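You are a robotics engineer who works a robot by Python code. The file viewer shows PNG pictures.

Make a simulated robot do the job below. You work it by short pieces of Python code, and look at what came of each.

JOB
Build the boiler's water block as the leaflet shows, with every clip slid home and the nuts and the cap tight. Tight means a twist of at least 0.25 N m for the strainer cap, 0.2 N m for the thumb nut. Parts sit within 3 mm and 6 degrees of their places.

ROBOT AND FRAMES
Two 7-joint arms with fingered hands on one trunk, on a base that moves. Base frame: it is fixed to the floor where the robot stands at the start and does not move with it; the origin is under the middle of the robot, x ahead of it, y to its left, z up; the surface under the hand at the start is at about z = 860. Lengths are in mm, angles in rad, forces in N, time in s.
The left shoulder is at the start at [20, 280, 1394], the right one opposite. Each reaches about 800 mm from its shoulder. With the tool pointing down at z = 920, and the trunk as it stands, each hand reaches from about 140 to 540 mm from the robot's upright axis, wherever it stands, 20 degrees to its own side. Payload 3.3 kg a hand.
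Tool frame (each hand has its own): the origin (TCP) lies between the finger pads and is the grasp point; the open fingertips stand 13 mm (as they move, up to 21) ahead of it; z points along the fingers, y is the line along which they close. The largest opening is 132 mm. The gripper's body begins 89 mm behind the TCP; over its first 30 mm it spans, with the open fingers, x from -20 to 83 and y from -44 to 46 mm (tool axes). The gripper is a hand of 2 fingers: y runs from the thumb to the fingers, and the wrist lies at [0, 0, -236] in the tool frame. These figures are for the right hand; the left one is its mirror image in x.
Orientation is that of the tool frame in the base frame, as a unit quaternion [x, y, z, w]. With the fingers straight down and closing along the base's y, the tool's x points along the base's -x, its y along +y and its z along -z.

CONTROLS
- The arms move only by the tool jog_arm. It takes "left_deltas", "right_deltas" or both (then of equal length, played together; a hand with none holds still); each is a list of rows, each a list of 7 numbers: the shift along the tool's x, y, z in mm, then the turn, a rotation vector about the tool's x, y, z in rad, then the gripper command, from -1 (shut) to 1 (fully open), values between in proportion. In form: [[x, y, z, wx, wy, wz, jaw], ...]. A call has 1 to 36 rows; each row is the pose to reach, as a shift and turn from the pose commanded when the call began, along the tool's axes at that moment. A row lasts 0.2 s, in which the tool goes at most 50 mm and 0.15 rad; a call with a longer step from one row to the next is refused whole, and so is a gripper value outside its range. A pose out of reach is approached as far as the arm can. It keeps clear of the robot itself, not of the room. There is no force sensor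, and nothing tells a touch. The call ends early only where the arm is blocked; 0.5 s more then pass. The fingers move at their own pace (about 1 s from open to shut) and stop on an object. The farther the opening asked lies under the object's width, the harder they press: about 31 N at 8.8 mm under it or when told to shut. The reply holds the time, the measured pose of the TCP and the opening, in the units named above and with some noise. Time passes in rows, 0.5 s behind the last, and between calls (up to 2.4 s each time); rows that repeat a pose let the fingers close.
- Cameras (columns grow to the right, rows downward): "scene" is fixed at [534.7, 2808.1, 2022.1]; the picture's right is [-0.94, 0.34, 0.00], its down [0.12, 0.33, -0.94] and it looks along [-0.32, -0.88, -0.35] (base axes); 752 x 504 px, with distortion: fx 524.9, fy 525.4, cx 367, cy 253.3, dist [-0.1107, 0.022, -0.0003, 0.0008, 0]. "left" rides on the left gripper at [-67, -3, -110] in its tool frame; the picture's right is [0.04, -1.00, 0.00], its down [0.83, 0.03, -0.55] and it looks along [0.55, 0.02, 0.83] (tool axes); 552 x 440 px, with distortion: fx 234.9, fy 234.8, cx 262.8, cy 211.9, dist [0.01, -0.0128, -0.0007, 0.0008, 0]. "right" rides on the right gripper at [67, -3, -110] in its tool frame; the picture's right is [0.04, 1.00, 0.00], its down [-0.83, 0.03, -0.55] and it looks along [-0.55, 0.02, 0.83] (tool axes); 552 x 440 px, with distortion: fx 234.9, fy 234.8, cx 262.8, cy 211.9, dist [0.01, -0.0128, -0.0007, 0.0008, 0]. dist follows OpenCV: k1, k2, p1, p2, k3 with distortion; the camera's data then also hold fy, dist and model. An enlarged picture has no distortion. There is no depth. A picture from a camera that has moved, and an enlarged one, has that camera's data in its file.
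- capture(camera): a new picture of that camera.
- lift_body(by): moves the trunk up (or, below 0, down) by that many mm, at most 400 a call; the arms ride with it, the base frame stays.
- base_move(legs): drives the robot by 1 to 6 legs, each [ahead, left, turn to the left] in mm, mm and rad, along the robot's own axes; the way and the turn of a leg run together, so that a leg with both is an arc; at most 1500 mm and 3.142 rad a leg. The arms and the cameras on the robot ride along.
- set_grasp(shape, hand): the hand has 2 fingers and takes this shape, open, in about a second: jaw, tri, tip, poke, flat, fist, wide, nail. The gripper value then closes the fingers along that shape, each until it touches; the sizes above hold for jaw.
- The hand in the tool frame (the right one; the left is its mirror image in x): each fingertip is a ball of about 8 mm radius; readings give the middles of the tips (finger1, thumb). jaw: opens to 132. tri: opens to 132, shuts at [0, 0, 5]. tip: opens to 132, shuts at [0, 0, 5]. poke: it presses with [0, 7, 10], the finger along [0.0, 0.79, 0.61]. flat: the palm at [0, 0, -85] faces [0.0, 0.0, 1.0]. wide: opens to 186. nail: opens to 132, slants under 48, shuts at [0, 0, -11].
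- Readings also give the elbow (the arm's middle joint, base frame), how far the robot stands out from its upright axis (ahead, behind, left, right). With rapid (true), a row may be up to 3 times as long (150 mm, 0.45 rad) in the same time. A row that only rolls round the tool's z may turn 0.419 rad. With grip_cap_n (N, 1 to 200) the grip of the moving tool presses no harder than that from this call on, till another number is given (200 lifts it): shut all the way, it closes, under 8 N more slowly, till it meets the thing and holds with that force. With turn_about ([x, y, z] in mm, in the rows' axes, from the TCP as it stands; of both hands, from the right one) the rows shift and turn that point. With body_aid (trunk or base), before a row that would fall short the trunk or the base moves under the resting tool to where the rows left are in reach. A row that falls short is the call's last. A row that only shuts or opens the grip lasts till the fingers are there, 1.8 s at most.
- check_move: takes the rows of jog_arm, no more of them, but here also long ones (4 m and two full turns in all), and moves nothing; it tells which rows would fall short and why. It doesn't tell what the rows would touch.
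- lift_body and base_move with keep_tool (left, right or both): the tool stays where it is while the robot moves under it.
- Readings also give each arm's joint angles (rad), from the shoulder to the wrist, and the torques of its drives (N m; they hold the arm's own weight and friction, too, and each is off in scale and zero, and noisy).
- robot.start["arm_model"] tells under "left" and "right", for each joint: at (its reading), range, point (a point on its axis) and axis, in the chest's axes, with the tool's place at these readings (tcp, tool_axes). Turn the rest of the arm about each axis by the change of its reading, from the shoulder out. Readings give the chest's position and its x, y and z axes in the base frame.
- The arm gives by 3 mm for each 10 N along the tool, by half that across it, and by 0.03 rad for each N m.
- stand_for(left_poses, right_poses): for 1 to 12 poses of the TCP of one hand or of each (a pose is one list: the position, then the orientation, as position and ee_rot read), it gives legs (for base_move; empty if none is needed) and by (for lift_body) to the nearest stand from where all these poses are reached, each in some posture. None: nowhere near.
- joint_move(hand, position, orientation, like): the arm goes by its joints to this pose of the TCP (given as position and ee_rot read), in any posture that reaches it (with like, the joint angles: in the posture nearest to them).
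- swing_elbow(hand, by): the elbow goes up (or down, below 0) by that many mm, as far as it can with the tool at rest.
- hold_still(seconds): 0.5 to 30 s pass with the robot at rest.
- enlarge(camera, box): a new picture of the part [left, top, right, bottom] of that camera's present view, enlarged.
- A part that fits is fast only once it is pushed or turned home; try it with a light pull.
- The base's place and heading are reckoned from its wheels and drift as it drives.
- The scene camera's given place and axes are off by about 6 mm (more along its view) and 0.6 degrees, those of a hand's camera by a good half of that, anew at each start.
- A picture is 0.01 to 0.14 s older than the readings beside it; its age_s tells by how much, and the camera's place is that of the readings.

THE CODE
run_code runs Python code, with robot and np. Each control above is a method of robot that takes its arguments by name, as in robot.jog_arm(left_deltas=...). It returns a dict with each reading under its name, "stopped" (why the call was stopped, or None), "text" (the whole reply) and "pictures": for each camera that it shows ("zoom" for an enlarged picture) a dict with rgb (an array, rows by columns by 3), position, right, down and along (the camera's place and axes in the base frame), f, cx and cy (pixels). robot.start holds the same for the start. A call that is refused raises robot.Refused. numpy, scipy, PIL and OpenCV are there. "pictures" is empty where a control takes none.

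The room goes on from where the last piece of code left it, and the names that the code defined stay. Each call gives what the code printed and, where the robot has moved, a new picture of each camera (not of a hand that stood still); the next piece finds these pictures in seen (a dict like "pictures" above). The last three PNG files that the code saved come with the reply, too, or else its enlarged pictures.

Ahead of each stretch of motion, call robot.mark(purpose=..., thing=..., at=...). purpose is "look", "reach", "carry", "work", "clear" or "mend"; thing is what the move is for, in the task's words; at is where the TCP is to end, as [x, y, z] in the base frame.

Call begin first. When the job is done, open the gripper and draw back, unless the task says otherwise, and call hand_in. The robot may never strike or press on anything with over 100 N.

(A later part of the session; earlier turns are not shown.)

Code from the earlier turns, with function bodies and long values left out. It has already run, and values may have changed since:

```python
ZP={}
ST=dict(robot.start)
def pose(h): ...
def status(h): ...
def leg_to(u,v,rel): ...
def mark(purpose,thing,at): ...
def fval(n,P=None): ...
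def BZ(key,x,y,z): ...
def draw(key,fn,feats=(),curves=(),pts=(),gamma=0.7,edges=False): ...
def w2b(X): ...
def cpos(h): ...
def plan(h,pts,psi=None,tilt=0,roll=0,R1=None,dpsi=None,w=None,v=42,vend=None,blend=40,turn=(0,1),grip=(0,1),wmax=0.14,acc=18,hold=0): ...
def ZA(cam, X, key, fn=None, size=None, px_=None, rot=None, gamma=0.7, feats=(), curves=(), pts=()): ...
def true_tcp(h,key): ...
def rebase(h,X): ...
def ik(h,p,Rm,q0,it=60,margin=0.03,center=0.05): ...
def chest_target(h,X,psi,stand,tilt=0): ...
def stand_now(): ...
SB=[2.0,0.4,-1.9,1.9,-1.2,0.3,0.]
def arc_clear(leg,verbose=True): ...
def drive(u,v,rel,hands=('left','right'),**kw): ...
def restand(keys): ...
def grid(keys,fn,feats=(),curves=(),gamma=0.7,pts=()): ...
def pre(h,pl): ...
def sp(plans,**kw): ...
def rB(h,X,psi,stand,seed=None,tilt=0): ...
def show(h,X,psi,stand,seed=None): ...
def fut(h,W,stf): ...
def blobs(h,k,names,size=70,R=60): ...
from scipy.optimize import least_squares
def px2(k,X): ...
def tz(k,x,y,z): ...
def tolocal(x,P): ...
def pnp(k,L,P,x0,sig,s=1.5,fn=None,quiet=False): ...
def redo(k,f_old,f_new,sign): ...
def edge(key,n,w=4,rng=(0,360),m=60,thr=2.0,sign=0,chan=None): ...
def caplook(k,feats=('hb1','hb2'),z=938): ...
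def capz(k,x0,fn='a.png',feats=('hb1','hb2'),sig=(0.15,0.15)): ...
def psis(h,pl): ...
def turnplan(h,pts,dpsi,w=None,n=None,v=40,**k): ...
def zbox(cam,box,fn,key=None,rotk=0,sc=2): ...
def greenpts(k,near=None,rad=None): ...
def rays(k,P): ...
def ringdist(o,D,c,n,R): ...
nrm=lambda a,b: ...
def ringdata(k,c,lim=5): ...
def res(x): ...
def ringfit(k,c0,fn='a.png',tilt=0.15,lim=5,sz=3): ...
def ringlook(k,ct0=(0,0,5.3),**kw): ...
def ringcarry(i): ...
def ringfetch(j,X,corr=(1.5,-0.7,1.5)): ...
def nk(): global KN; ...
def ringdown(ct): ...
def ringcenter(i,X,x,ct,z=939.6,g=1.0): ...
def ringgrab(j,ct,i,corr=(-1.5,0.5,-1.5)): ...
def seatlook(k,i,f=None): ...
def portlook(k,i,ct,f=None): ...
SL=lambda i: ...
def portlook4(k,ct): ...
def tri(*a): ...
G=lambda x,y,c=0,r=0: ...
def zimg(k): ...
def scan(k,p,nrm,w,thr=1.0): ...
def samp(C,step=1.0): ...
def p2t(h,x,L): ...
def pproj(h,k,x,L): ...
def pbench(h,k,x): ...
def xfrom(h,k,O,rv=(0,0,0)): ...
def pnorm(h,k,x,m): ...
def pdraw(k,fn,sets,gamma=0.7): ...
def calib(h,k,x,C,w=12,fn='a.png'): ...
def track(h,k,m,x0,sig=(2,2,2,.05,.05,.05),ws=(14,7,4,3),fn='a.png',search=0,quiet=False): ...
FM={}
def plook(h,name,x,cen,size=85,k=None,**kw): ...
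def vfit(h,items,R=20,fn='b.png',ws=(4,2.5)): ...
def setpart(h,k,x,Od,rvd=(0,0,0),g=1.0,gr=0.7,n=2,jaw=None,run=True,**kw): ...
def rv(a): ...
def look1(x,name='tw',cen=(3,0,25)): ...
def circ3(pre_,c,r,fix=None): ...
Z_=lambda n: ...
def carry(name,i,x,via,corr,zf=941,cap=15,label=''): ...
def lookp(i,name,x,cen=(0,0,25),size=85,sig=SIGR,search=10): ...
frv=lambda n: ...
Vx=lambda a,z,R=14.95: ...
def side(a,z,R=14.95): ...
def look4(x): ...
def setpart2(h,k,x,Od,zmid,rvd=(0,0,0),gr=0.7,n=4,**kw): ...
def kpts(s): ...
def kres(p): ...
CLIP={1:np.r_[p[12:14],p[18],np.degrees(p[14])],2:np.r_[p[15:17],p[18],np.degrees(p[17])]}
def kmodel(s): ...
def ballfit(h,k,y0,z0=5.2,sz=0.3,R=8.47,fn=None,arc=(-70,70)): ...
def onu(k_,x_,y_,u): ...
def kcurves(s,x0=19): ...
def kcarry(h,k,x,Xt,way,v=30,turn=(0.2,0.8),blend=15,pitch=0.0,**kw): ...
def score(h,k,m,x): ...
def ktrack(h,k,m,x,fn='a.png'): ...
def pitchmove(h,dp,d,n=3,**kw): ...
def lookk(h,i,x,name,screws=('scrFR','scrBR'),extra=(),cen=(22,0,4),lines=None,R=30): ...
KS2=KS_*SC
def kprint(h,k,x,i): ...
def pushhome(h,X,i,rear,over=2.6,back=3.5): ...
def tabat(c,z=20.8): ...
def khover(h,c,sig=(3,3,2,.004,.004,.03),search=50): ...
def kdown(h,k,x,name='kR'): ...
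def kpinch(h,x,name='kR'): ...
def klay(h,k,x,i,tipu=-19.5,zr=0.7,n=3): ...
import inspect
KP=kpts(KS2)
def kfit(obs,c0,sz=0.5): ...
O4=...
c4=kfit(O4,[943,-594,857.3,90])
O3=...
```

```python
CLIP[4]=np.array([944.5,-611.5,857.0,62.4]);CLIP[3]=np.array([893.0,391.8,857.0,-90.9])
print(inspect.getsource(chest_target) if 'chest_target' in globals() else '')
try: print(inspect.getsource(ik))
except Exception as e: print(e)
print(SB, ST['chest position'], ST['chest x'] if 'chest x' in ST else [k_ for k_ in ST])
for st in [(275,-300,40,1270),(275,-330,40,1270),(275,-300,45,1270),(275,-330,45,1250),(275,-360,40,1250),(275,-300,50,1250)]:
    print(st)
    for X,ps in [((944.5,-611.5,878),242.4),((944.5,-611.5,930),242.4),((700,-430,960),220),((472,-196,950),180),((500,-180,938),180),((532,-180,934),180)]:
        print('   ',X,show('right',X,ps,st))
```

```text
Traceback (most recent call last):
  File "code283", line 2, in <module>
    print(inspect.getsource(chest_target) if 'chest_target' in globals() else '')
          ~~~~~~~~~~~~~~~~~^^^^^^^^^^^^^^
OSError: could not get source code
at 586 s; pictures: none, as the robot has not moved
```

```python
print(SB, ST['chest position'],[k_ for k_ in ST])
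for st in [(275,-300,40,1270),(275,-330,40,1270),(275,-300,45,1270),(275,-330,45,1250),(275,-360,40,1250),(275,-300,50,1250)]:
    print(st)
    for X,ps in [((944.5,-611.5,878),242.4),((944.5,-611.5,930),242.4),((700,-430,960),220),((472,-196,950),180),((500,-180,938),180),((532,-180,934),180)]:
        print('   ',X,show('right',X,ps,st))
```

```text
[2.0, 0.4, -1.9, 1.9, -1.2, 0.3, 0.0] [219.2, -191.4, 1336.8] ['stopped', 'text', 't', 'left_position', 'left_ee_rot', 'left_width', 'left_shape', 'left_fingertips', 'left_joint angles', 'left_joint torques', 'left_elbow', 'right_position', 'right_ee_rot', 'right_width', 'right_shape', 'right_fingertips', 'right_joint angles', 'right_joint torques', 'right_elbow', 'trunk travel left (down, up)', 'robot x, y, heading', 'stands out', 'chest position', 'chest axes', 'arm_model', "left joints allow a turn about the tool's z of", "right joints allow a turn about the tool's z of", 'left hand out of reach, approached as far as the arm can']
(275, -300, 40, 1270)
    (944.5, -611.5, 878) (309,-664,-392) e0 m0.30 q=[1.5, 1.1, -2.0, 0.7, -1.2, 0.4, -0.7]
    (944.5, -611.5, 930) (309,-664,-340) e0 m0.15 q=[1.7, 1.2, -2.1, 0.8, -1.3, 0.3, -0.8]
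    (700, -430, 960) (238,-368,-310) e0 m0.08 q=[1.9, 1.2, -2.0, 2.4, -1.4, -0.0, 1.2]
    (472, -196, 950) (214,-42,-320) e0 m0.10 q=[1.8, -0.1, -1.8, 2.1, -1.2, 0.0, 2.9]
    (500, -180, 938) (245,-48,-332) e0 m0.26 q=[1.7, -0.1, -1.9, 2.0, -1.2, 0.0, 2.7]
    (532, -180, 934) (270,-68,-336) e0 m0.26 q=[1.7, 0.0, -1.9, 2.0, -1.2, 0.0, 2.6]
(275, -330, 40, 1270)
    (944.5, -611.5, 878) (328,-641,-392) e0 m0.30 q=[1.5, 1.1, -2.0, 0.8, -1.2, 0.3, -0.6]
    (944.5, -611.5, 930) (328,-641,-340) e0 m0.15 q=[1.7, 1.1, -2.0, 0.9, -1.3, 0.3, -0.7]
    (700, -430, 960) (257,-345,-310) e0 m0.13 q=[1.9, 1.1, -2.0, 2.4, -1.3, -0.0, 1.3]
    (472, -196, 950) (233,-19,-320) e0 m0.20 q=[1.8, -0.2, -1.8, 1.9, -1.2, 0.1, 2.8]
    (500, -180, 938) (265,-25,-332) e0 m0.24 q=[1.7, -0.1, -1.9, 1.8, -1.2, 0.1, 2.7]
    (532, -180, 934) (289,-45,-336) e0 m0.25 q=[1.7, -0.1, -1.9, 1.8, -1.2, 0.1, 2.5]
(275, -300, 45, 1270)
    (944.5, -611.5, 878) (249,-689,-392) e0 m0.31 q=[1.4, 1.3, -2.0, 0.9, -1.2, 0.3, -0.7]
    (944.5, -611.5, 930) (249,-689,-340) e0 m0.12 q=[1.7, 1.4, -2.1, 0.9, -1.3, 0.2, -0.7]
    (700, -430, 960) (205,-387,-310) e8 m0.03 q=[2.3, 1.3, -2.5, 2.5, -1.3, -0.0, 1.2]
    (472, -196, 950) (209,-61,-320) e4 m0.03 q=[1.6, -0.0, -1.7, 2.1, -1.4, -0.0, 3.0]
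    (500, -180, 938) (240,-69,-332) e0 m0.14 q=[1.8, -0.0, -1.9, 2.1, -1.2, 0.0, 2.9]
    (532, -180, 934) (263,-92,-336) e0 m0.26 q=[1.7, 0.1, -1.9, 2.1, -1.2, 0.0, 2.7]
(275, -330, 45, 1250)
    (944.5, -611.5, 878) (270,-667,-372) e0 m0.23 q=[1.6, 1.3, -2.0, 1.0, -1.2, 0.2, -0.6]
    (944.5, -611.5, 930) (270,-667,-320) e0 m0.06 q=[1.8, 1.4, -2.1, 1.0, -1.4, 0.2, -0.7]
    (700, -430, 960) (226,-366,-290) e4 m0.03 q=[2.4, 1.1, -2.5, 2.5, -1.2, 0.0, 1.3]
    (472, -196, 950) (230,-40,-300) e0 m0.07 q=[1.8, -0.1, -1.8, 2.1, -1.2, 0.1, 2.9]
    (500, -180, 938) (261,-48,-312) e0 m0.22 q=[1.8, -0.1, -1.9, 2.0, -1.2, 0.1, 2.8]
    (532, -180, 934) (284,-71,-316) e0 m0.26 q=[1.8, 0.0, -1.9, 1.9, -1.2, 0.1, 2.7]
(275, -360, 40, 1250)
    (944.5, -611.5, 878) (347,-618,-372) e0 m0.24 q=[1.6, 1.1, -2.0, 0.9, -1.2, 0.3, -0.6]
    (944.5, -611.5, 930) (347,-618,-320) e0 m0.11 q=[1.8, 1.1, -2.1, 0.9, -1.4, 0.3, -0.6]
    (700, -430, 960) (277,-322,-290) e0 m0.16 q=[2.0, 0.9, -2.0, 2.3, -1.3, 0.1, 1.3]
    (472, -196, 950) (252,4,-300) e0 m0.18 q=[1.8, -0.2, -1.8, 1.8, -1.2, 0.2, 2.7]
    (500, -180, 938) (284,-2,-312) e0 m0.21 q=[1.8, -0.2, -1.8, 1.7, -1.2, 0.2, 2.6]
    (532, -180, 934) (309,-22,-316) e0 m0.24 q=[1.8, -0.1, -1.9, 1.7, -1.2, 0.2, 2.5]
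(275, -300, 50, 1250)
    (944.5, -611.5, 878) (188,-708,-372) e0 m0.22 q=[1.4, 1.5, -1.8, 1.0, -1.2, 0.2, -0.7]
    (944.5, -611.5, 930) (188,-708,-320) e0 m0.25 q=[-0.1, 1.7, -0.3, 1.1, -1.2, 0.4, -0.6]
    (700, -430, 960) (170,-404,-290) e39 m0.03 q=[2.5, 1.4, -2.5, 2.5, -1.4, 0.1, 1.2]
    (472, -196, 950) (202,-79,-300) e18 m0.03 q=[2.5, -0.4, -2.3, 2.3, -0.3, 0.1, -3.0]
    (500, -180, 938) (233,-90,-312) e0 m0.03 q=[1.6, 0.1, -1.7, 2.2, -1.4, 0.0, 3.0]
    (532, -180, 934) (253,-115,-316) e0 m0.12 q=[1.8, 0.2, -1.9, 2.2, -1.2, 0.0, 2.9]
at 586 s; pictures: none, as the robot has not moved
```

```python
print(ST['trunk travel left (down, up)'],ST['stands out'],ST['chest axes'],ST['robot x, y, heading'])
print('back edge',BZ('r170k4',500,617,857))
AM=robot.start['arm_model']['right'];print([j['range'] for j in AM['joints']] if 'joints' in AM else AM.keys())
def ev(h,T,st):
    out=[]
    for X,ps in T:
        p,b=rB(h,X,ps,st);out.append((b[1],b[3],b[0][3],b[0][6],p[1]))
    o=np.array(out);return o[:,0].max().round(1),o[:,1].min().round(2),o[:,2].min().round(2),abs(o[:,3]).max().round(2),o[-3:,4].round()
T4=[((944.5,-611.5,878),242.4),((944.5,-611.5,905),242.4),((480,-190,948),180),((500,-180,938),180),((532,-180,934),180)]
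for hd in(28,32,36,40):
    for v_ in(-310,-340,-370):
        for z in(1260,1285):
            print(hd,v_,z,ev('right',T4,(275,v_,hd,z)))
```

```text
[-620.0, 141.0] [432.0, 289.0, 562.0, 347.0] [[0.9625, -0.2714, -0.0064], [0.2714, 0.9625, -0.0014], [0.0066, -0.0004, 1.0]] [213.4, -190.8, -0.271]
back edge [1030.9  -634.64  857.  ]
dict_keys(['at', 'range', 'point', 'axis', 'slides', 'tcp', 'tool_axes'])
Traceback (most recent call last):
  File "code285", line 13, in <module>
    print(hd,v_,z,ev('right',T4,(275,v_,hd,z)))
                  ~~^^^^^^^^^^^^^^^^^^^^^^^^^^
  File "code285", line 7, in ev
    p,b=rB(h,X,ps,st);out.append((b[1],b[3],b[0][3],b[0][6],p[1]))
        ~~^^^^^^^^^^^
  File "code139", line 4, in rB
    s=list(SB if seed is None else seed);s[6]=j7;r=ik(h,p,Rm,s,it=60)
                                                   ~~^^^^^^^^^^^^^^^^
KeyError: 'right'
at 586 s; pictures: none, as the robot has not moved
```

```python
AM=robot.start['arm_model']
print(show('right',(944.5,-611.5,878),242.4,(275,-300,40,1270)),'expected e0 m0.30 q=[1.5, 1.1, -2.0, 0.7, -1.2, 0.4, -0.7]')
print(AM['right']['range'])
for hd in(28,32,36,40):
    for v_ in(-310,-340,-370):
        for z in(1260,1285):
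            print(hd,v_,z,ev('right',T4,(275,v_,hd,z)))
```

```text
(309,-664,-392) e0 m0.30 q=[1.5, 1.1, -2.0, 0.7, -1.2, 0.4, -0.7] expected e0 m0.30 q=[1.5, 1.1, -2.0, 0.7, -1.2, 0.4, -0.7]
[[-1.15192, 2.96706], [-0.40143, 2.56563], [-2.56563, 2.56563], [0.03491, 2.51327], [-1.46608, 1.46608], [-2.00713, 2.00713], [-3.00197, 3.00197]]
28 -310 1260 (np.float64(15.6), np.float64(0.03), np.float64(0.28), np.float64(2.57), array([15., 14., -1.]))
28 -310 1285 (np.float64(22.4), np.float64(0.03), np.float64(0.31), np.float64(2.54), array([15., 14., -1.]))
28 -340 1260 (np.float64(8.5), np.float64(0.03), np.float64(0.2), np.float64(2.48), array([41., 41., 26.]))
28 -340 1285 (np.float64(16.2), np.float64(0.03), np.float64(0.26), np.float64(2.44), array([41., 41., 26.]))
28 -370 1260 (np.float64(13.9), np.float64(0.03), np.float64(0.19), np.float64(2.3), array([68., 67., 52.]))
28 -370 1285 (np.float64(17.4), np.float64(0.03), np.float64(0.29), np.float64(2.27), array([68., 67., 52.]))
32 -310 1260 (np.float64(0.0), np.float64(0.17), np.float64(0.43), np.float64(2.66), array([ -2.,  -4., -21.]))
32 -310 1285 (np.float64(0.0), np.float64(0.11), np.float64(0.39), np.float64(2.63), array([ -2.,  -4., -21.]))
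32 -340 1260 (np.float64(0.0), np.float64(0.11), np.float64(0.45), np.float64(2.56), array([24., 21.,  4.]))
32 -340 1285 (np.float64(0.0), np.float64(0.1), np.float64(0.41), np.float64(2.53), array([24., 21.,  4.]))
32 -370 1260 (np.float64(0.0), np.float64(0.03), np.float64(0.46), np.float64(2.46), array([49., 47., 30.]))
32 -370 1285 (np.float64(0.0), np.float64(0.03), np.float64(0.42), np.float64(2.4), array([49., 47., 30.]))
36 -310 1260 (np.float64(0.0), np.float64(0.22), np.float64(0.57), np.float64(2.75), array([-18., -22., -41.]))
36 -310 1285 (np.float64(0.0), np.float64(0.22), np.float64(0.49), np.float64(2.71), array([-18., -22., -41.]))
36 -340 1260 (np.float64(0.0), np.float64(0.17), np.float64(0.64), np.float64(2.65), array([  6.,   2., -17.]))
36 -340 1285 (np.float64(0.0), np.float64(0.16), np.float64(0.56), np.float64(2.62), array([  6.,   2., -17.]))
36 -370 1260 (np.float64(0.0), np.float64(0.1), np.float64(0.68), np.float64(2.54), array([30., 26.,  8.]))
36 -370 1285 (np.float64(0.0), np.float64(0.09), np.float64(0.59), np.float64(2.51), array([30., 26.,  8.]))
40 -310 1260 (np.float64(0.0), np.float64(0.17), np.float64(0.75), np.float64(2.83), array([-35., -40., -61.]))
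40 -310 1285 (np.float64(0.0), np.float64(0.2), np.float64(0.7), np.float64(2.8), array([-35., -40., -61.]))
40 -340 1260 (np.float64(0.0), np.float64(0.2), np.float64(0.82), np.float64(2.73), array([-12., -17., -38.]))
40 -340 1285 (np.float64(0.0), np.float64(0.21), np.float64(0.76), np.float64(2.7), array([-12., -17., -38.]))
40 -370 1260 (np.float64(0.0), np.float64(0.16), np.float64(0.86), np.float64(2.63), array([ 11.,   6., -15.]))
40 -370 1285 (np.float64(0.0), np.float64(0.15), np.float64(0.8), np.float64(2.6), array([ 11.,   6., -15.]))
at 586 s; pictures: none, as the robot has not moved
```

```python
S5=(275,-325,38,1275)
leg=leg_to(*S5[:3]);print(leg);_=arc_clear(leg)
h='right';rebase(h,[531.5,-233.4,934.5])
plA=plan(h,[[512,-236,938],[478,-290,975],[520,-450,1010],[590,-625,1015]],psi=200,w=32,v=42,blend=30,turn=(0.3,1),grip=(0.25,0.8))
print(len(plA),[np.round(w2b(p[0])).tolist() for p in plA],[round(p[2],2) for p in plA]);print(pre(h,plA))
st=stand_now()
def tochest(P,st): return rv([0,0,-np.radians(st[2])])@(np.array(P,float)-[st[0],st[1],st[3]])
def fromchest(p,st): return rv([0,0,np.radians(st[2])])@np.array(p,float)+[st[0],st[1],st[3]]
for hh,P in(('right',[590,-625,1015]),('left',cpos('left'))):
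    pc=tochest(P,st);print(hh,pc.round(),[fromchest(pc,(*o[:3],st[3])).round().tolist() for o in _[::5]])
print(fut('right',[[850,-510,953,238],[930,-600,915,242],[944.5,-611.5,878,242.4],[930,-600,935,242],[760,-480,960,225],[560,-380,965,205],[470,-260,960,185],[474,-185,950,180],[500,-180,938,180],[532,-180,934,180]],S5))
```

```text
[-45.05511870874358, -190.28564365620238, 0.6554625210271667]
min leg clearance 161.0 column to edge 12.0 end [ 275. -325.   38.]
13 [[523.0, -235.0, 936.0], [504.0, -250.0, 947.0], [486.0, -280.0, 967.0], [486.0, -319.0, 981.0], [496.0, -358.0, 990.0], [506.0, -398.0, 999.0], [517.0, -437.0, 1007.0], [531.0, -476.0, 1011.0], [546.0, -515.0, 1012.0], [562.0, -554.0, 1013.0], [577.0, -592.0, 1014.0], [587.0, -617.0, 1015.0], [590.0, -625.0, 1015.0]] [np.float64(-0.98), np.float64(-0.98), np.float64(-0.98), np.float64(-0.97), np.float64(-0.89), np.float64(-0.81), np.float64(-0.73), np.float64(-0.65), np.float64(-0.57), np.float64(-0.52), np.float64(-0.52), np.float64(-0.52), np.float64(-0.52)]
(True, array([ 589.39, -627.69, 1009.83]))
right [ 331. -494. -322.] [[590.0, -625.0, 1015.0], [659.0, -612.0, 1015.0], [724.0, -588.0, 1015.0], [785.0, -554.0, 1015.0], [840.0, -510.0, 1015.0]]
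left [ 368.  354. -329.] [[621.0, 223.0, 1008.0], [550.0, 229.0, 1008.0], [480.0, 224.0, 1008.0], [412.0, 208.0, 1008.0], [347.0, 181.0, 1008.0]]
right hand would fall short: row 6, 7 (row 6: joint 3, 4 at its end (1 is at the shoulder); short by 102.0 mm and 0.157 rad; another posture of the arm reaches the last pose; with body_aid the robot looks for a place from which the rows are in reach)
right fingertips at the last pose, as now bent (base frame): [[489.0, -310.0, 991.0], [480.0, -316.0, 992.0]]
False
at 586 s; pictures: scene
```

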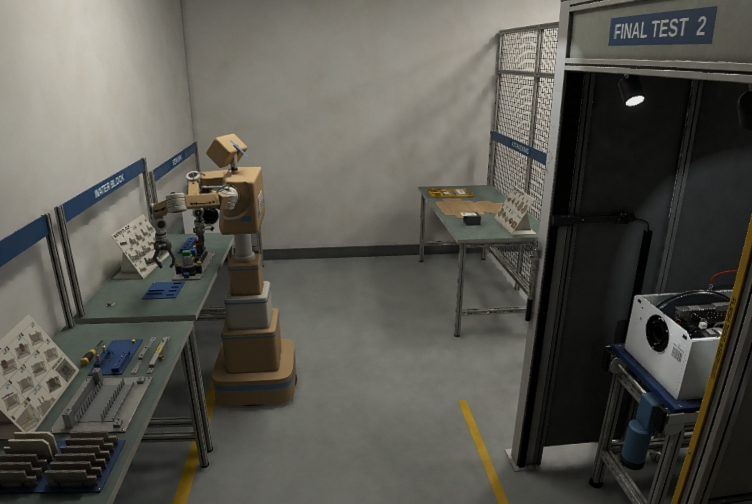

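```python
ZA('scene',[255,-134,1100],'sc171',size=800,rot=False)
pts=[[255,-134,z] for z in range(850,1500,50)]+[[u,-134,857] for u in (300,350,413)]+[[413,v,857] for v in range(-700,500,100)]
draw('sc171','a.png',pts=pts,gamma=0.6)
print(px2('sc171',np.array(pts[:13],float)).round().tolist())
T3=[((893,391.8,878),89.1),((893,391.8,905),89.1),((780,300,950),100),((893,391.8,930),89.1),((893,391.8,930),89.1)]
for hd in(-15,-20,-25,-30):
    for v_ in(40,10,-20,-50):
        for z in(1275,):
            print(hd,v_,z,ev('left',T3,(275,v_,hd,z)))
```

```text
[[801.0, 933.0], [793.0, 850.0], [785.0, 766.0], [777.0, 680.0], [769.0, 594.0], [761.0, 507.0], [753.0, 419.0], [745.0, 330.0], [736.0, 240.0], [728.0, 149.0], [719.0, 57.0], [710.0, -37.0], [701.0, -131.0]]
-15 40 1275 (np.float64(142.7), np.float64(0.03), np.float64(0.19), np.float64(1.17), array([387., 505., 505.]))
-15 10 1275 (np.float64(73.4), np.float64(0.03), np.float64(0.43), np.float64(1.08), array([416., 534., 534.]))
-15 -20 1275 (np.float64(344.3), np.float64(0.03), np.float64(0.06), np.float64(1.67), array([445., 563., 563.]))
-15 -50 1275 (np.float64(224.2), np.float64(0.03), np.float64(0.47), np.float64(1.13), array([474., 592., 592.]))
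-20 40 1275 (np.float64(1.3), np.float64(0.03), np.float64(0.31), np.float64(1.15), array([422., 547., 547.]))
-20 10 1275 (np.float64(13.2), np.float64(0.03), np.float64(0.19), np.float64(1.23), array([450., 575., 575.]))
-20 -20 1275 (np.float64(31.9), np.float64(0.03), np.float64(0.26), np.float64(1.29), array([478., 603., 603.]))
-20 -50 1275 (np.float64(95.6), np.float64(0.03), np.float64(0.23), np.float64(1.33), array([507., 632., 632.]))
-25 40 1275 (np.float64(0.0), np.float64(0.14), np.float64(0.53), np.float64(1.26), array([454., 585., 585.]))
-25 10 1275 (np.float64(0.0), np.float64(0.11), np.float64(0.44), np.float64(1.35), array([481., 612., 612.]))
-25 -20 1275 (np.float64(0.0), np.float64(0.09), np.float64(0.39), np.float64(1.34), array([508., 639., 639.]))
-25 -50 1275 (np.float64(10.5), np.float64(0.03), np.float64(0.19), np.float64(1.41), array([536., 667., 667.]))
-30 40 1275 (np.float64(0.0), np.float64(0.08), np.float64(0.79), np.float64(1.22), array([483., 619., 619.]))
-30 10 1275 (np.float64(0.0), np.float64(0.05), np.float64(0.68), np.float64(1.34), array([509., 645., 645.]))
-30 -20 1275 (np.float64(0.0), np.float64(0.03), np.float64(0.51), np.float64(1.46), array([535., 671., 671.]))
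-30 -50 1275 (np.float64(0.0), np.float64(0.03), np.float64(0.39), np.float64(1.49), array([561., 697., 697.]))
at 586 s; pictures: a.png
```

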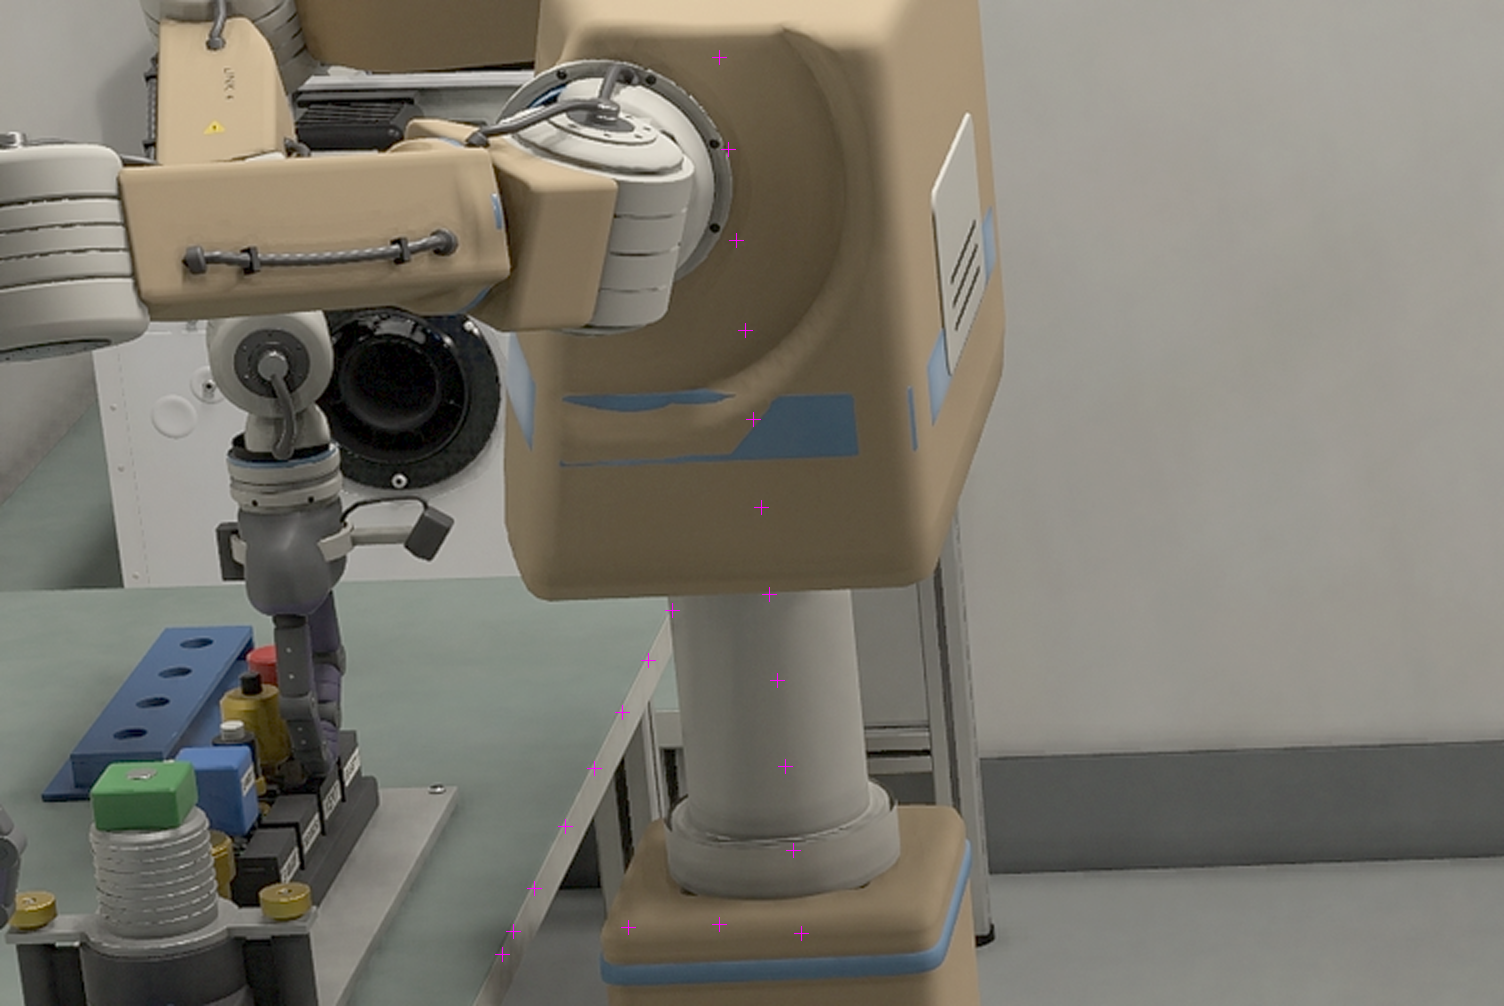

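```python
for hd in(-25,-28):
    for v_ in(50,30):
        for z in(1275,1295):
            print(hd,v_,z,ev('left',[((893,391.8,878),89.1),((893,391.8,900),89.1),((860,370,925),89.1)],(272,v_,hd,z)))
S6=(272,40,-27,1280);S5=(272,-325,38,1280)
print(fut('left',[[820,340,950,89],[880,385,905,89],[893,392,878,89],[888,388,905,89],[860,370,925,89],[770,290,950,89]],S6))
print(fut('left',[[258,233,950,154],[380,40,955,165],[450,-90,950,178],[480,-126,948,180],[500,-126,938,180],[533,-126,934,180]],S5))
print(fut('right',[[840,-510,957,238],[930,-600,905,242],[944.5,-611.5,878,242.4],[935,-605,905,242],[880,-560,935,240],[780,-490,955,230]],S5))
S5h=(272,-325,38,1345)
print(fut('right',[[780,-490,1020,230],[660,-395,1022,210],[590,-310,1022,198],[530,-235,1020,188],[485,-190,1000,181],[478,-182,965,180],[485,-180,946,180],[500,-180,938,180],[533,-180,934,180]],S5h))
leg=leg_to(*S6[:3]);print(leg);_=arc_clear(leg)
```

```text
-25 50 1275 (np.float64(0.0), np.float64(0.21), np.float64(0.52), np.float64(1.24), array([577., 577., 544.]))
-25 50 1295 (np.float64(0.0), np.float64(0.25), np.float64(0.46), np.float64(1.22), array([577., 577., 544.]))
-25 30 1275 (np.float64(0.0), np.float64(0.2), np.float64(0.46), np.float64(1.28), array([595., 595., 562.]))
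-25 30 1295 (np.float64(0.0), np.float64(0.24), np.float64(0.42), np.float64(1.24), array([595., 595., 562.]))
-28 50 1275 (np.float64(0.0), np.float64(0.19), np.float64(0.69), np.float64(1.21), array([598., 598., 564.]))
-28 50 1295 (np.float64(0.0), np.float64(0.24), np.float64(0.62), np.float64(1.21), array([598., 598., 564.]))
-28 30 1275 (np.float64(0.0), np.float64(0.19), np.float64(0.62), np.float64(1.28), array([616., 616., 581.]))
-28 30 1295 (np.float64(0.0), np.float64(0.23), np.float64(0.55), np.float64(1.27), array([616., 616., 581.]))
True
True
True
True
[-23.879407693745804, 174.81545539866738, -0.4790014927691476]
min leg clearance 209.0 column to edge 20.0 end [272.  40. -27.]
at 586 s; pictures: scene
```

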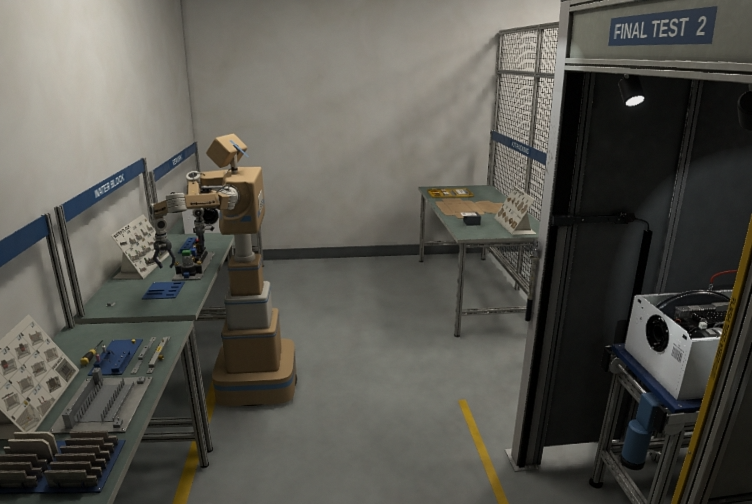

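```python
S6=(272,42,-27.5,1280)
mark('clear','clip of port 3 (air vent)',[590,-625,1015])
r=sp({'right':plA},grip_cap_n=15);print(r['stopped'])
mark('reach','clip at the back left',tabat(CLIP[3])+[0,0,4.5])
plB=plan('left',[[605,375,1008]],psi=116,w=32,v=42)
r=sp({'left':plB},grip_cap_n=15);print(r['stopped'])
r=drive(*S6[:3]);print(r['stopped'])
```

```text
right uvz [ 589.69 -626.57 1015.13] psi 199.64 lean(mrad) [-5.72 -1.84] w 31.4 tips [[0.2, 23.6, 5.2], [0.6, -23.5, 4.8]]
   q [1.99, 1.213, -2.201, 1.731, -1.314, 0.103, 0.147] tau [8.57, -4.7, 4.1, -0.5, -0.13, 0.15, 0.0] elbow [ 396. -680. 1372.] chest z 1337.3 t 589.6
   meas-cmd [-0.31 -1.57  0.13] rot mrad [-1.85  5.72 -6.26] rows 13
None
left uvz [ 605.9   373.61 1008.31] psi 115.95 lean(mrad) [-14.22  -2.42] w 31.8 tips [[-0.6, 25.0, 4.3], [-0.4, -24.1, 3.7]]
   q [1.932, 1.145, -2.201, 1.555, -1.281, 0.155, -0.737] tau [9.23, -4.56, 4.74, -0.08, -0.04, -0.1, 0.04] elbow [ 412.  404. 1370.] chest z 1335.2 t 591.1
   meas-cmd [ 0.9  -1.39  0.31] rot mrad [-2.42 14.22 -0.86] rows 6
None
stand [ 275.1   41.2  -28.3 1335.4]
left uvz [ 822.61  321.84 1008.15] psi 87.74 lean(mrad) [-10.68   5.84] w 33.2 tips [[-0.6, 25.0, 4.3], [-0.2, -24.8, 3.6]]
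   q [1.934, 1.145, -2.201, 1.557, -1.283, 0.154, -0.737] tau [9.39, -4.47, 5.04, -0.67, -0.04, 0.06, -0.02] elbow [ 665.  435. 1368.] chest z 1335.4 t 593.3
   meas-cmd [-4.1   2.57  0.11] rot mrad [ 5.88 10.64  7.79]
right uvz [ 335.23 -551.59 1014.9 ] psi 171.37 lean(mrad) [-4.25  3.74] w 31.4 tips [[0.2, 23.6, 5.2], [0.6, -23.5, 4.8]]
   q [1.997, 1.213, -2.201, 1.731, -1.321, 0.106, 0.147] tau [8.85, -4.98, 4.0, -1.05, -0.04, 0.09, -0.09] elbow [ 143. -509. 1370.] chest z 1335.4 t 593.3
   meas-cmd [ 1.98 -0.97 -0.07] rot mrad [3.74 4.24 1.39]
None
at 593 s; pictures: scene, right, left
```

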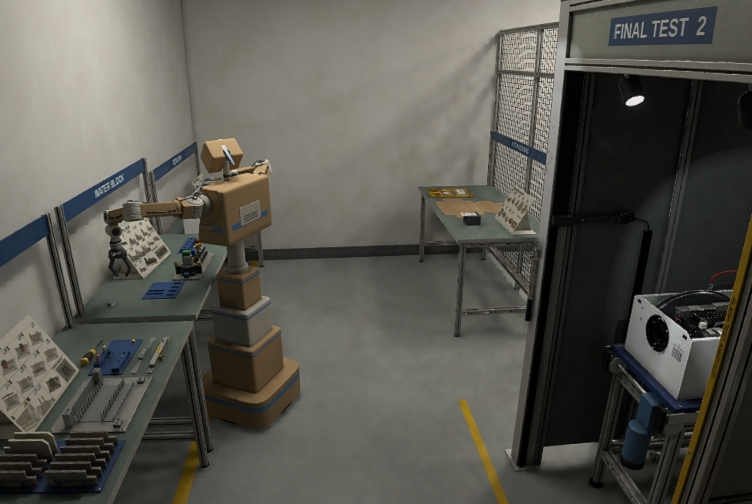

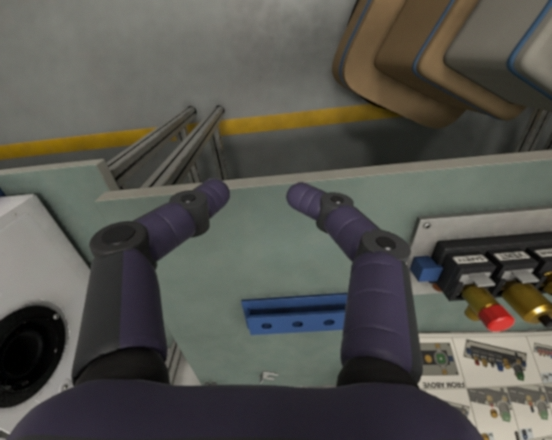

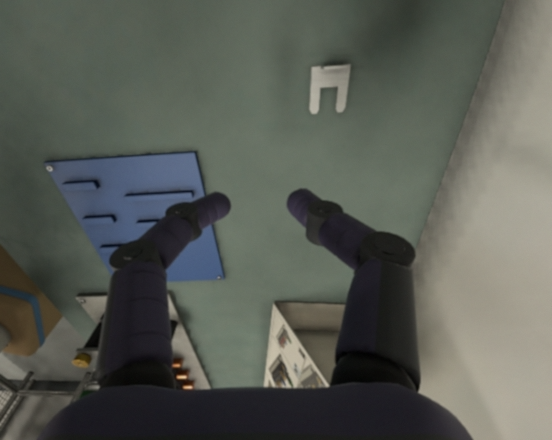

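```python
print({n:np.round(fval(n),1) for n in ['trayscr','trayscr2','scrFL','scrFR','rackscr']})
kk='%d'%nk()
kL=blobs('left','l'+kk,['trayscr','trayscr2','scrFL']);kR_=blobs('right','r'+kk,['scrFR'])
restand(kL+kR_);grid(kL+kR_,'b.png',feats=['trayscr','trayscr2','scrFL','scrFR']);print(stand_now())
XL=true_tcp('left',kL[0]);XR=true_tcp('right',kR_[0])
ZA('right',[540,-260,925],'r'+kk+'c',size=130,rot=False);draw('r'+kk+'c','c.png',gamma=0.55)
ZA('left',[893,372,860],'l'+kk+'p',size=90,rot=False)
xk=track('left','l'+kk+'p',samp(kcurves(KS2,x0=1)),xfrom('left','l'+kk+'p',CLIP[3][:3],(0,0,np.radians(CLIP[3][3]))),sig=(4,4,2,.004,.004,.03),search=80)
```

```text
{'trayscr': array([737.5, 116.5, 866.8]), 'trayscr2': array([571.8, 313.1, 867.1]), 'scrFL': array([492. ,  75.1, 870.9]), 'scrFR': array([ 492. , -334.6,  870.9]), 'rackscr': array([ 645.9, -371.6,  866.9])}
obs 4 median rms 0.16 worst [('l171_scrFL', 'scrFL', 0.2), ('l171_trayscr2', 'trayscr2', 0.1), ('l171_trayscr', 'trayscr', 0.1), ('r171_scrFR', 'scrFR', 0.0)]
st7 [-1.32  0.83 -0.07] mrad [  0.43  -0.31 -19.1 ] +- [0.82 0.79 0.55 1.22 1.28 1.74]
(np.float64(274.9248883540811), np.float64(42.698462975355945), np.float64(-27.87802927151642), 1335.4)
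left true tcp [ 821.25  329.77 1007.91]  -cmd [-3.51  4.64  0.14]  reading-true [-0.61 -2.1  -0.03] rot-cmd mrad [ 7.24 11.72  5.99]
right true tcp [ 338.01 -547.62 1017.04]  -cmd [0.88 0.43 1.72]  reading-true [ 1.1  -1.38 -1.79] rot-cmd mrad [ 2.26  4.85 -0.99]
tool [-62.44 -69.47 150.53] [ 0.64  0.11 -0.81] sd [0.03 0.08 0.29] [0.2  0.12 0.09] med 0.35 inl 0.92 | bench [891.11 390.92 857.04] [  0.23   0.26 -91.17]
at 593 s; pictures: b.png, c.png, a.png
```

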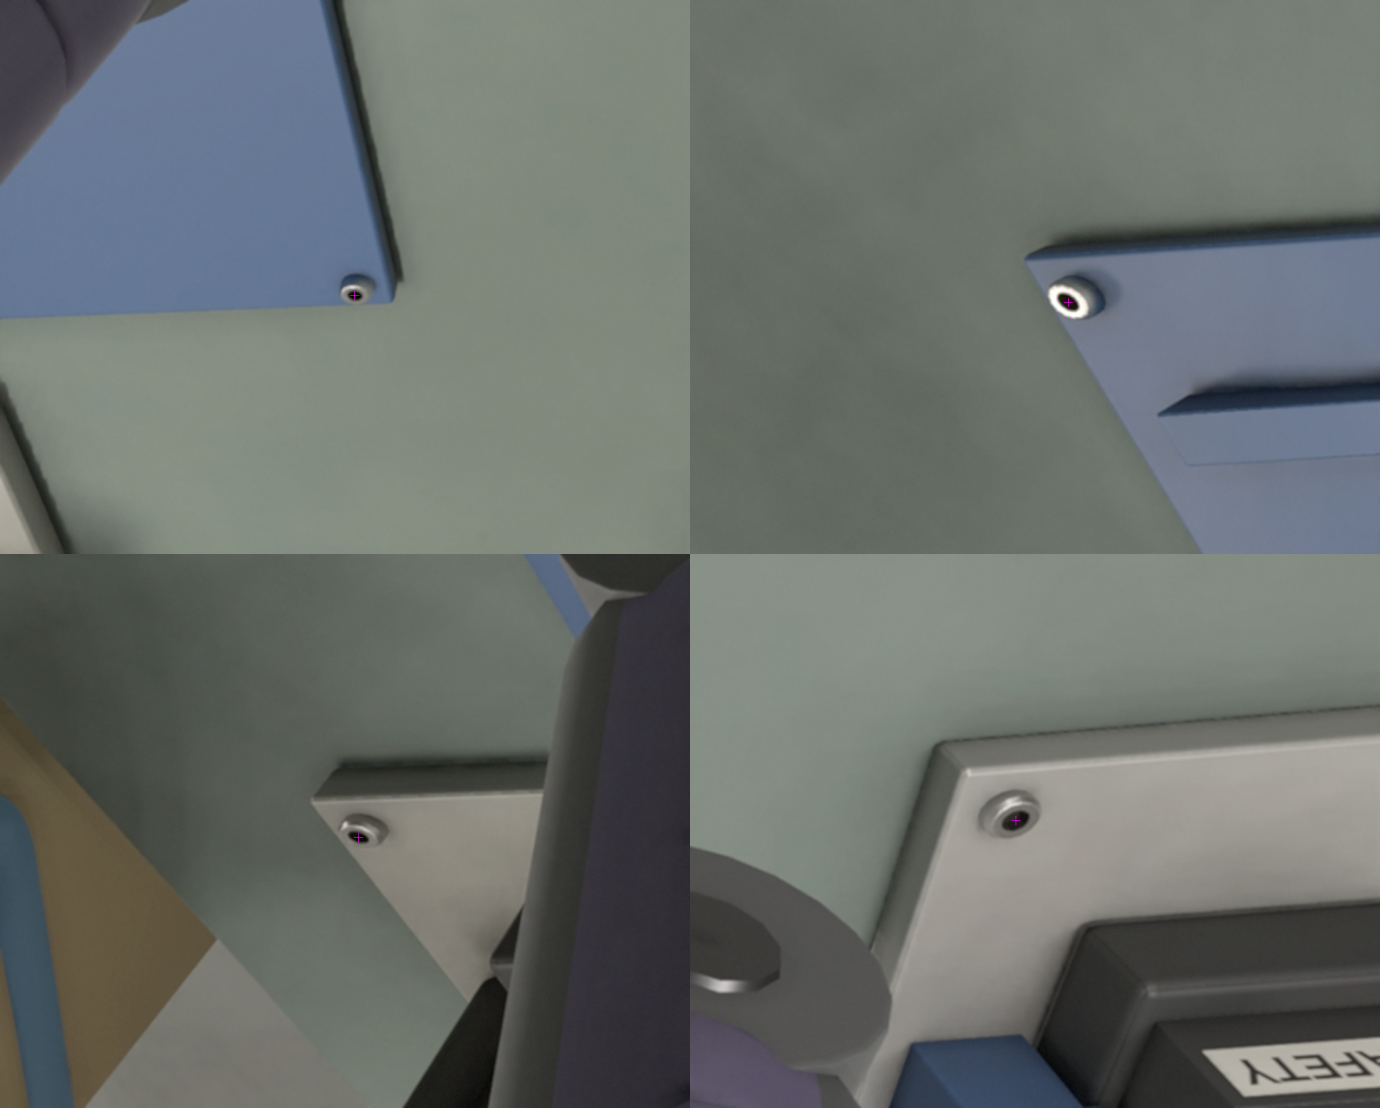

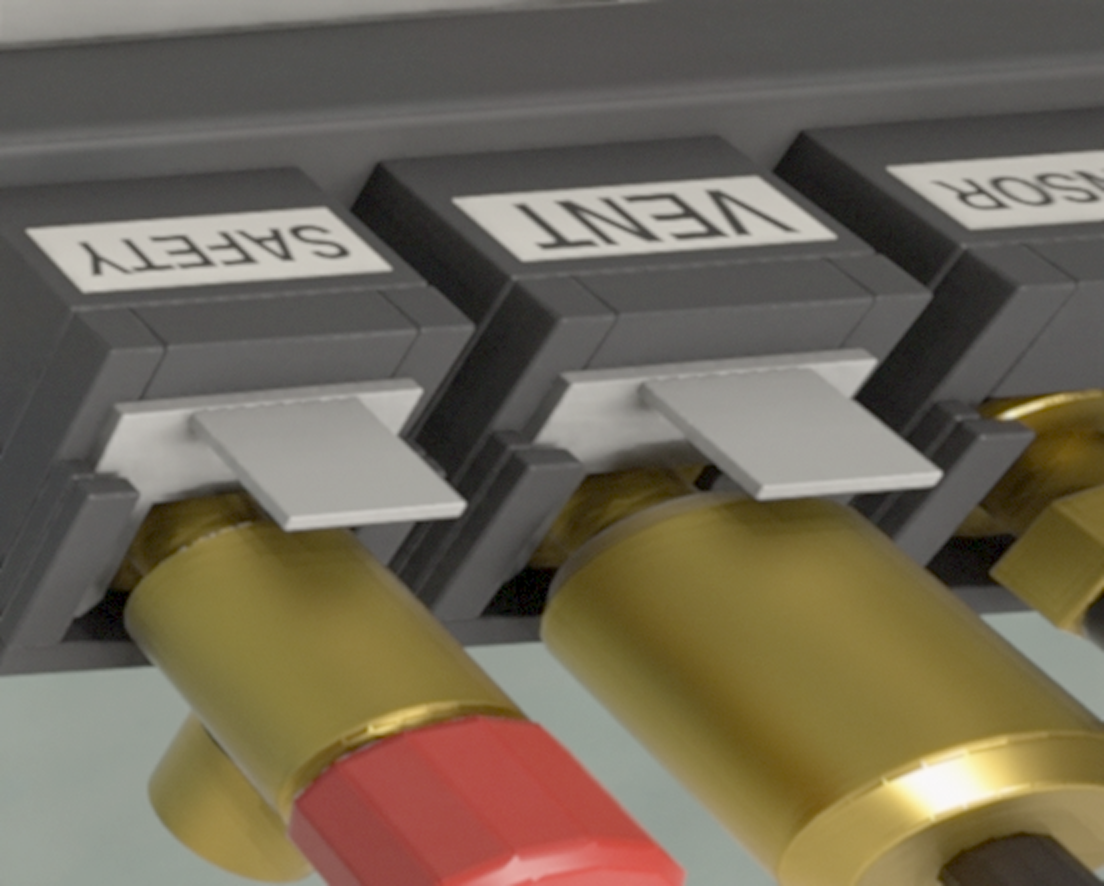

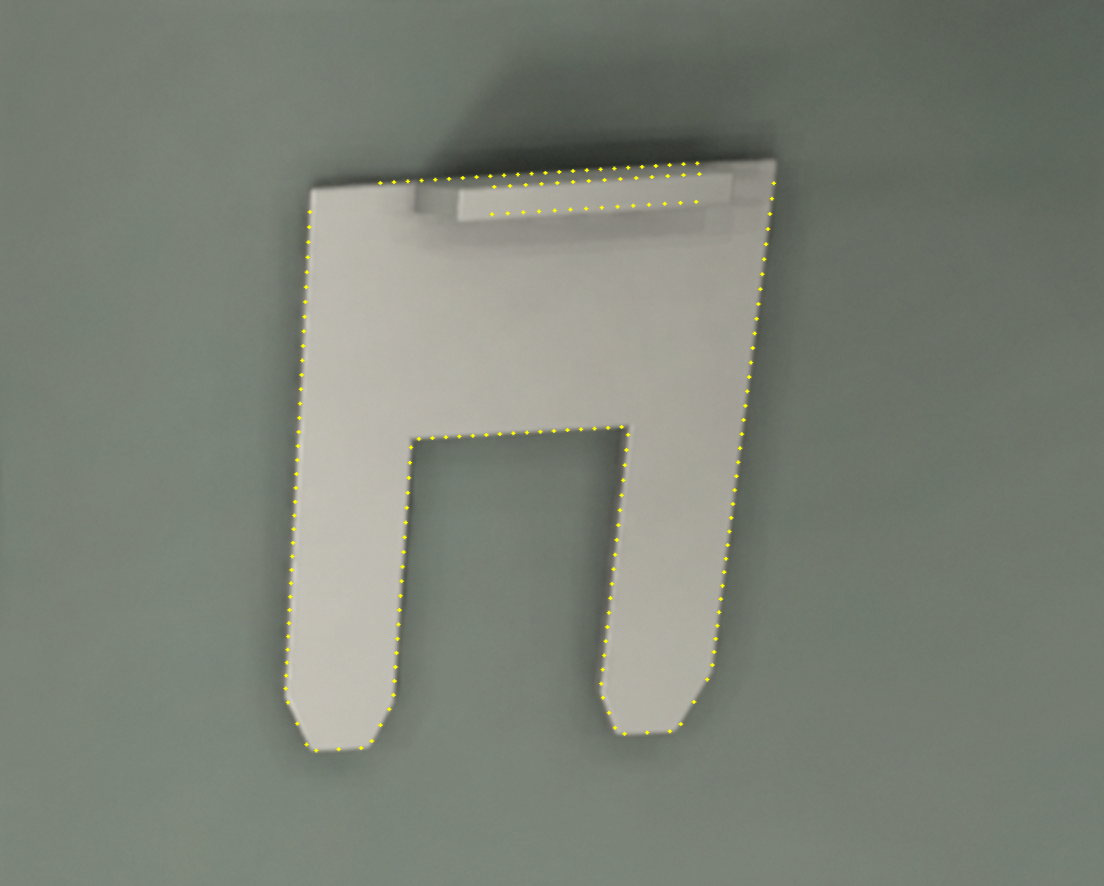

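```python
CLIP[3]=np.array([891.1,390.9,857.0,-91.17])
for hh in('right','left'):
    p,Rm=pose(hh);tips=np.array(ST[hh+'_fingertips']);key='%s%db'%(hh[0],nk())
    ZA(hh,w2b(p+Rm.apply([0,0,5])),key,size=85,rot=False);S_=[]
    for t in tips:
        c,sil=ballfit(hh,key,t[1],z0=t[2]);print(hh,'reading',t,'ball',c.round(2));S_.append((sil,(255,255,0)))
    pdraw(key,'a.png' if hh=='left' else 'b.png',S_)
```

```text
right reading [ 0.2 23.6  5.2] ball [-2.54 25.08 10.39]
right reading [  0.6 -23.5   4.8] ball [  0.3  -24.01   4.89]
left reading [-0.6 25.   4.3] ball [ 2.89 25.35 10.3 ]
left reading [ -0.2 -24.8   3.6] ball [ -0.67 -25.06   3.66]
at 593 s; pictures: b.png, a.png
```

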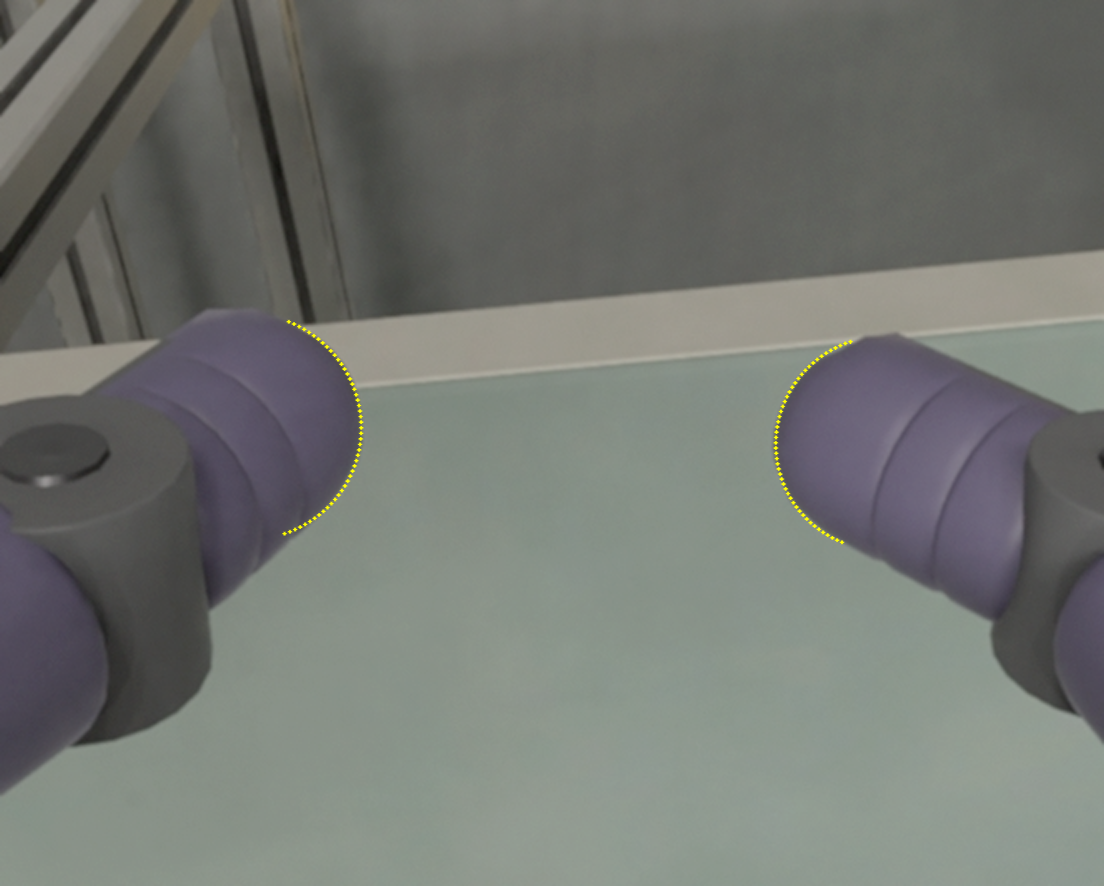

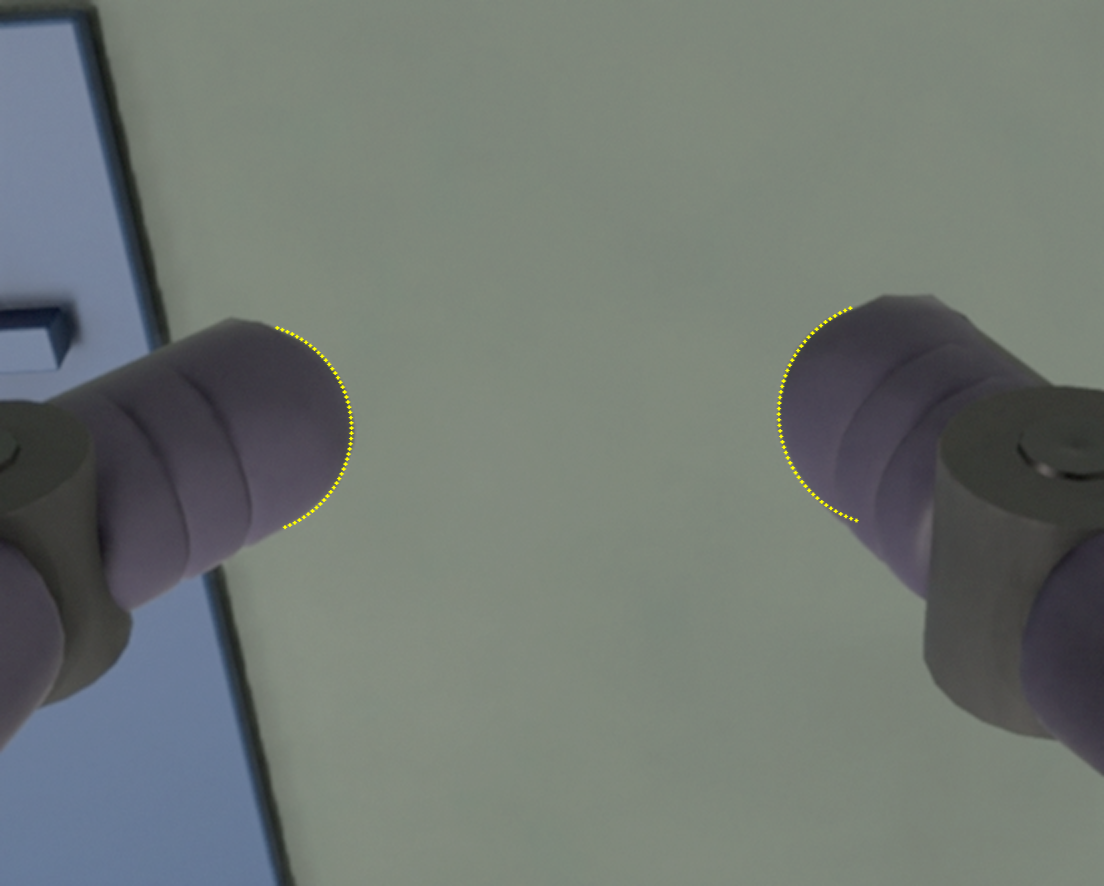

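```python
for hh,key in(('right','r172b'),('left','l173b')):
    for y0,R_ in((24,8.1),(-24,8.47)):
        for z0 in(5.0,):
            c,_s=ballfit(hh,key,y0,z0=z0,sz=0.02,R=R_);c2,_s=ballfit(hh,key,y0,z0=z0,sz=3,R=R_);print(hh,y0,c.round(2),c2.round(2))
print(FM['kR']['P'].shape,FM['k']['P'].shape,np.abs(FM['kR']['P']-FM['kR0']['P']).max() if FM['kR']['P'].shape==FM['kR0']['P'].shape else None)
for n in('k','kR'):
    m=FM[n];print(n,[(j,m['P'][m['I']==j].mean(0).round(2).tolist()) for j in np.unique(m['I'])])
```

```text
right 24 [ 0.59 23.95  5.  ] [-2.6  24.64 10.48]
right -24 [  0.24 -24.02   5.  ] [ -0.34 -24.15   6.03]
left 24 [-0.35 23.99  5.  ] [ 2.22 24.71  9.22]
left -24 [  0.13 -25.17   5.  ] [  0.07 -25.16   4.89]
(154, 3) (274, 3) 0.6998467899488006
k [(np.int64(0), [18.62, 18.1, 1.65]), (np.int64(1), [39.52, 16.94, 1.65]), (np.int64(2), [41.8, 13.24, 1.65]), (np.int64(3), [40.02, 9.77, 1.65]), (np.int64(4), [28.16, 8.83, 1.65]), (np.int64(5), [0.0, 14.03, 0.0]), (np.int64(6), [0.0, 9.95, 10.17]), (np.int64(7), [18.62, -18.1, 1.65]), (np.int64(8), [39.52, -16.94, 1.65]), (np.int64(9), [41.8, -13.24, 1.65]), (np.int64(10), [40.02, -9.77, 1.65]), (np.int64(11), [28.16, -8.83, 1.65]), (np.int64(12), [0.0, -14.03, 0.0]), (np.int64(13), [0.0, -9.95, 10.17]), (np.int64(14), [18.08, 0.0, 1.65]), (np.int64(15), [1.73, -0.0, 18.7]), (np.int64(16), [0.0, -0.0, 0.0])]
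kR [(np.int64(0), [28.28, 18.11, 1.65]), (np.int64(1), [39.49, 16.88, 1.61]), (np.int64(2), [41.78, 13.24, 1.63]), (np.int64(3), [40.02, 9.77, 1.65]), (np.int64(4), [28.16, 8.74, 1.64]), (np.int64(5), [28.28, -18.05, 1.64]), (np.int64(6), [39.47, -16.84, 1.6]), (np.int64(7), [41.86, -13.24, 1.7]), (np.int64(8), [40.12, -9.59, 1.71]), (np.int64(9), [28.16, -8.63, 1.63]), (np.int64(10), [18.13, -0.0, 1.68]), (np.int64(11), [1.94, -0.0, 18.83]), (np.int64(12), [-0.14, 0.0, 18.62]), (np.int64(13), [-0.05, 0.0, -0.02])]
at 593 s; pictures: none, as the robot has not moved
```

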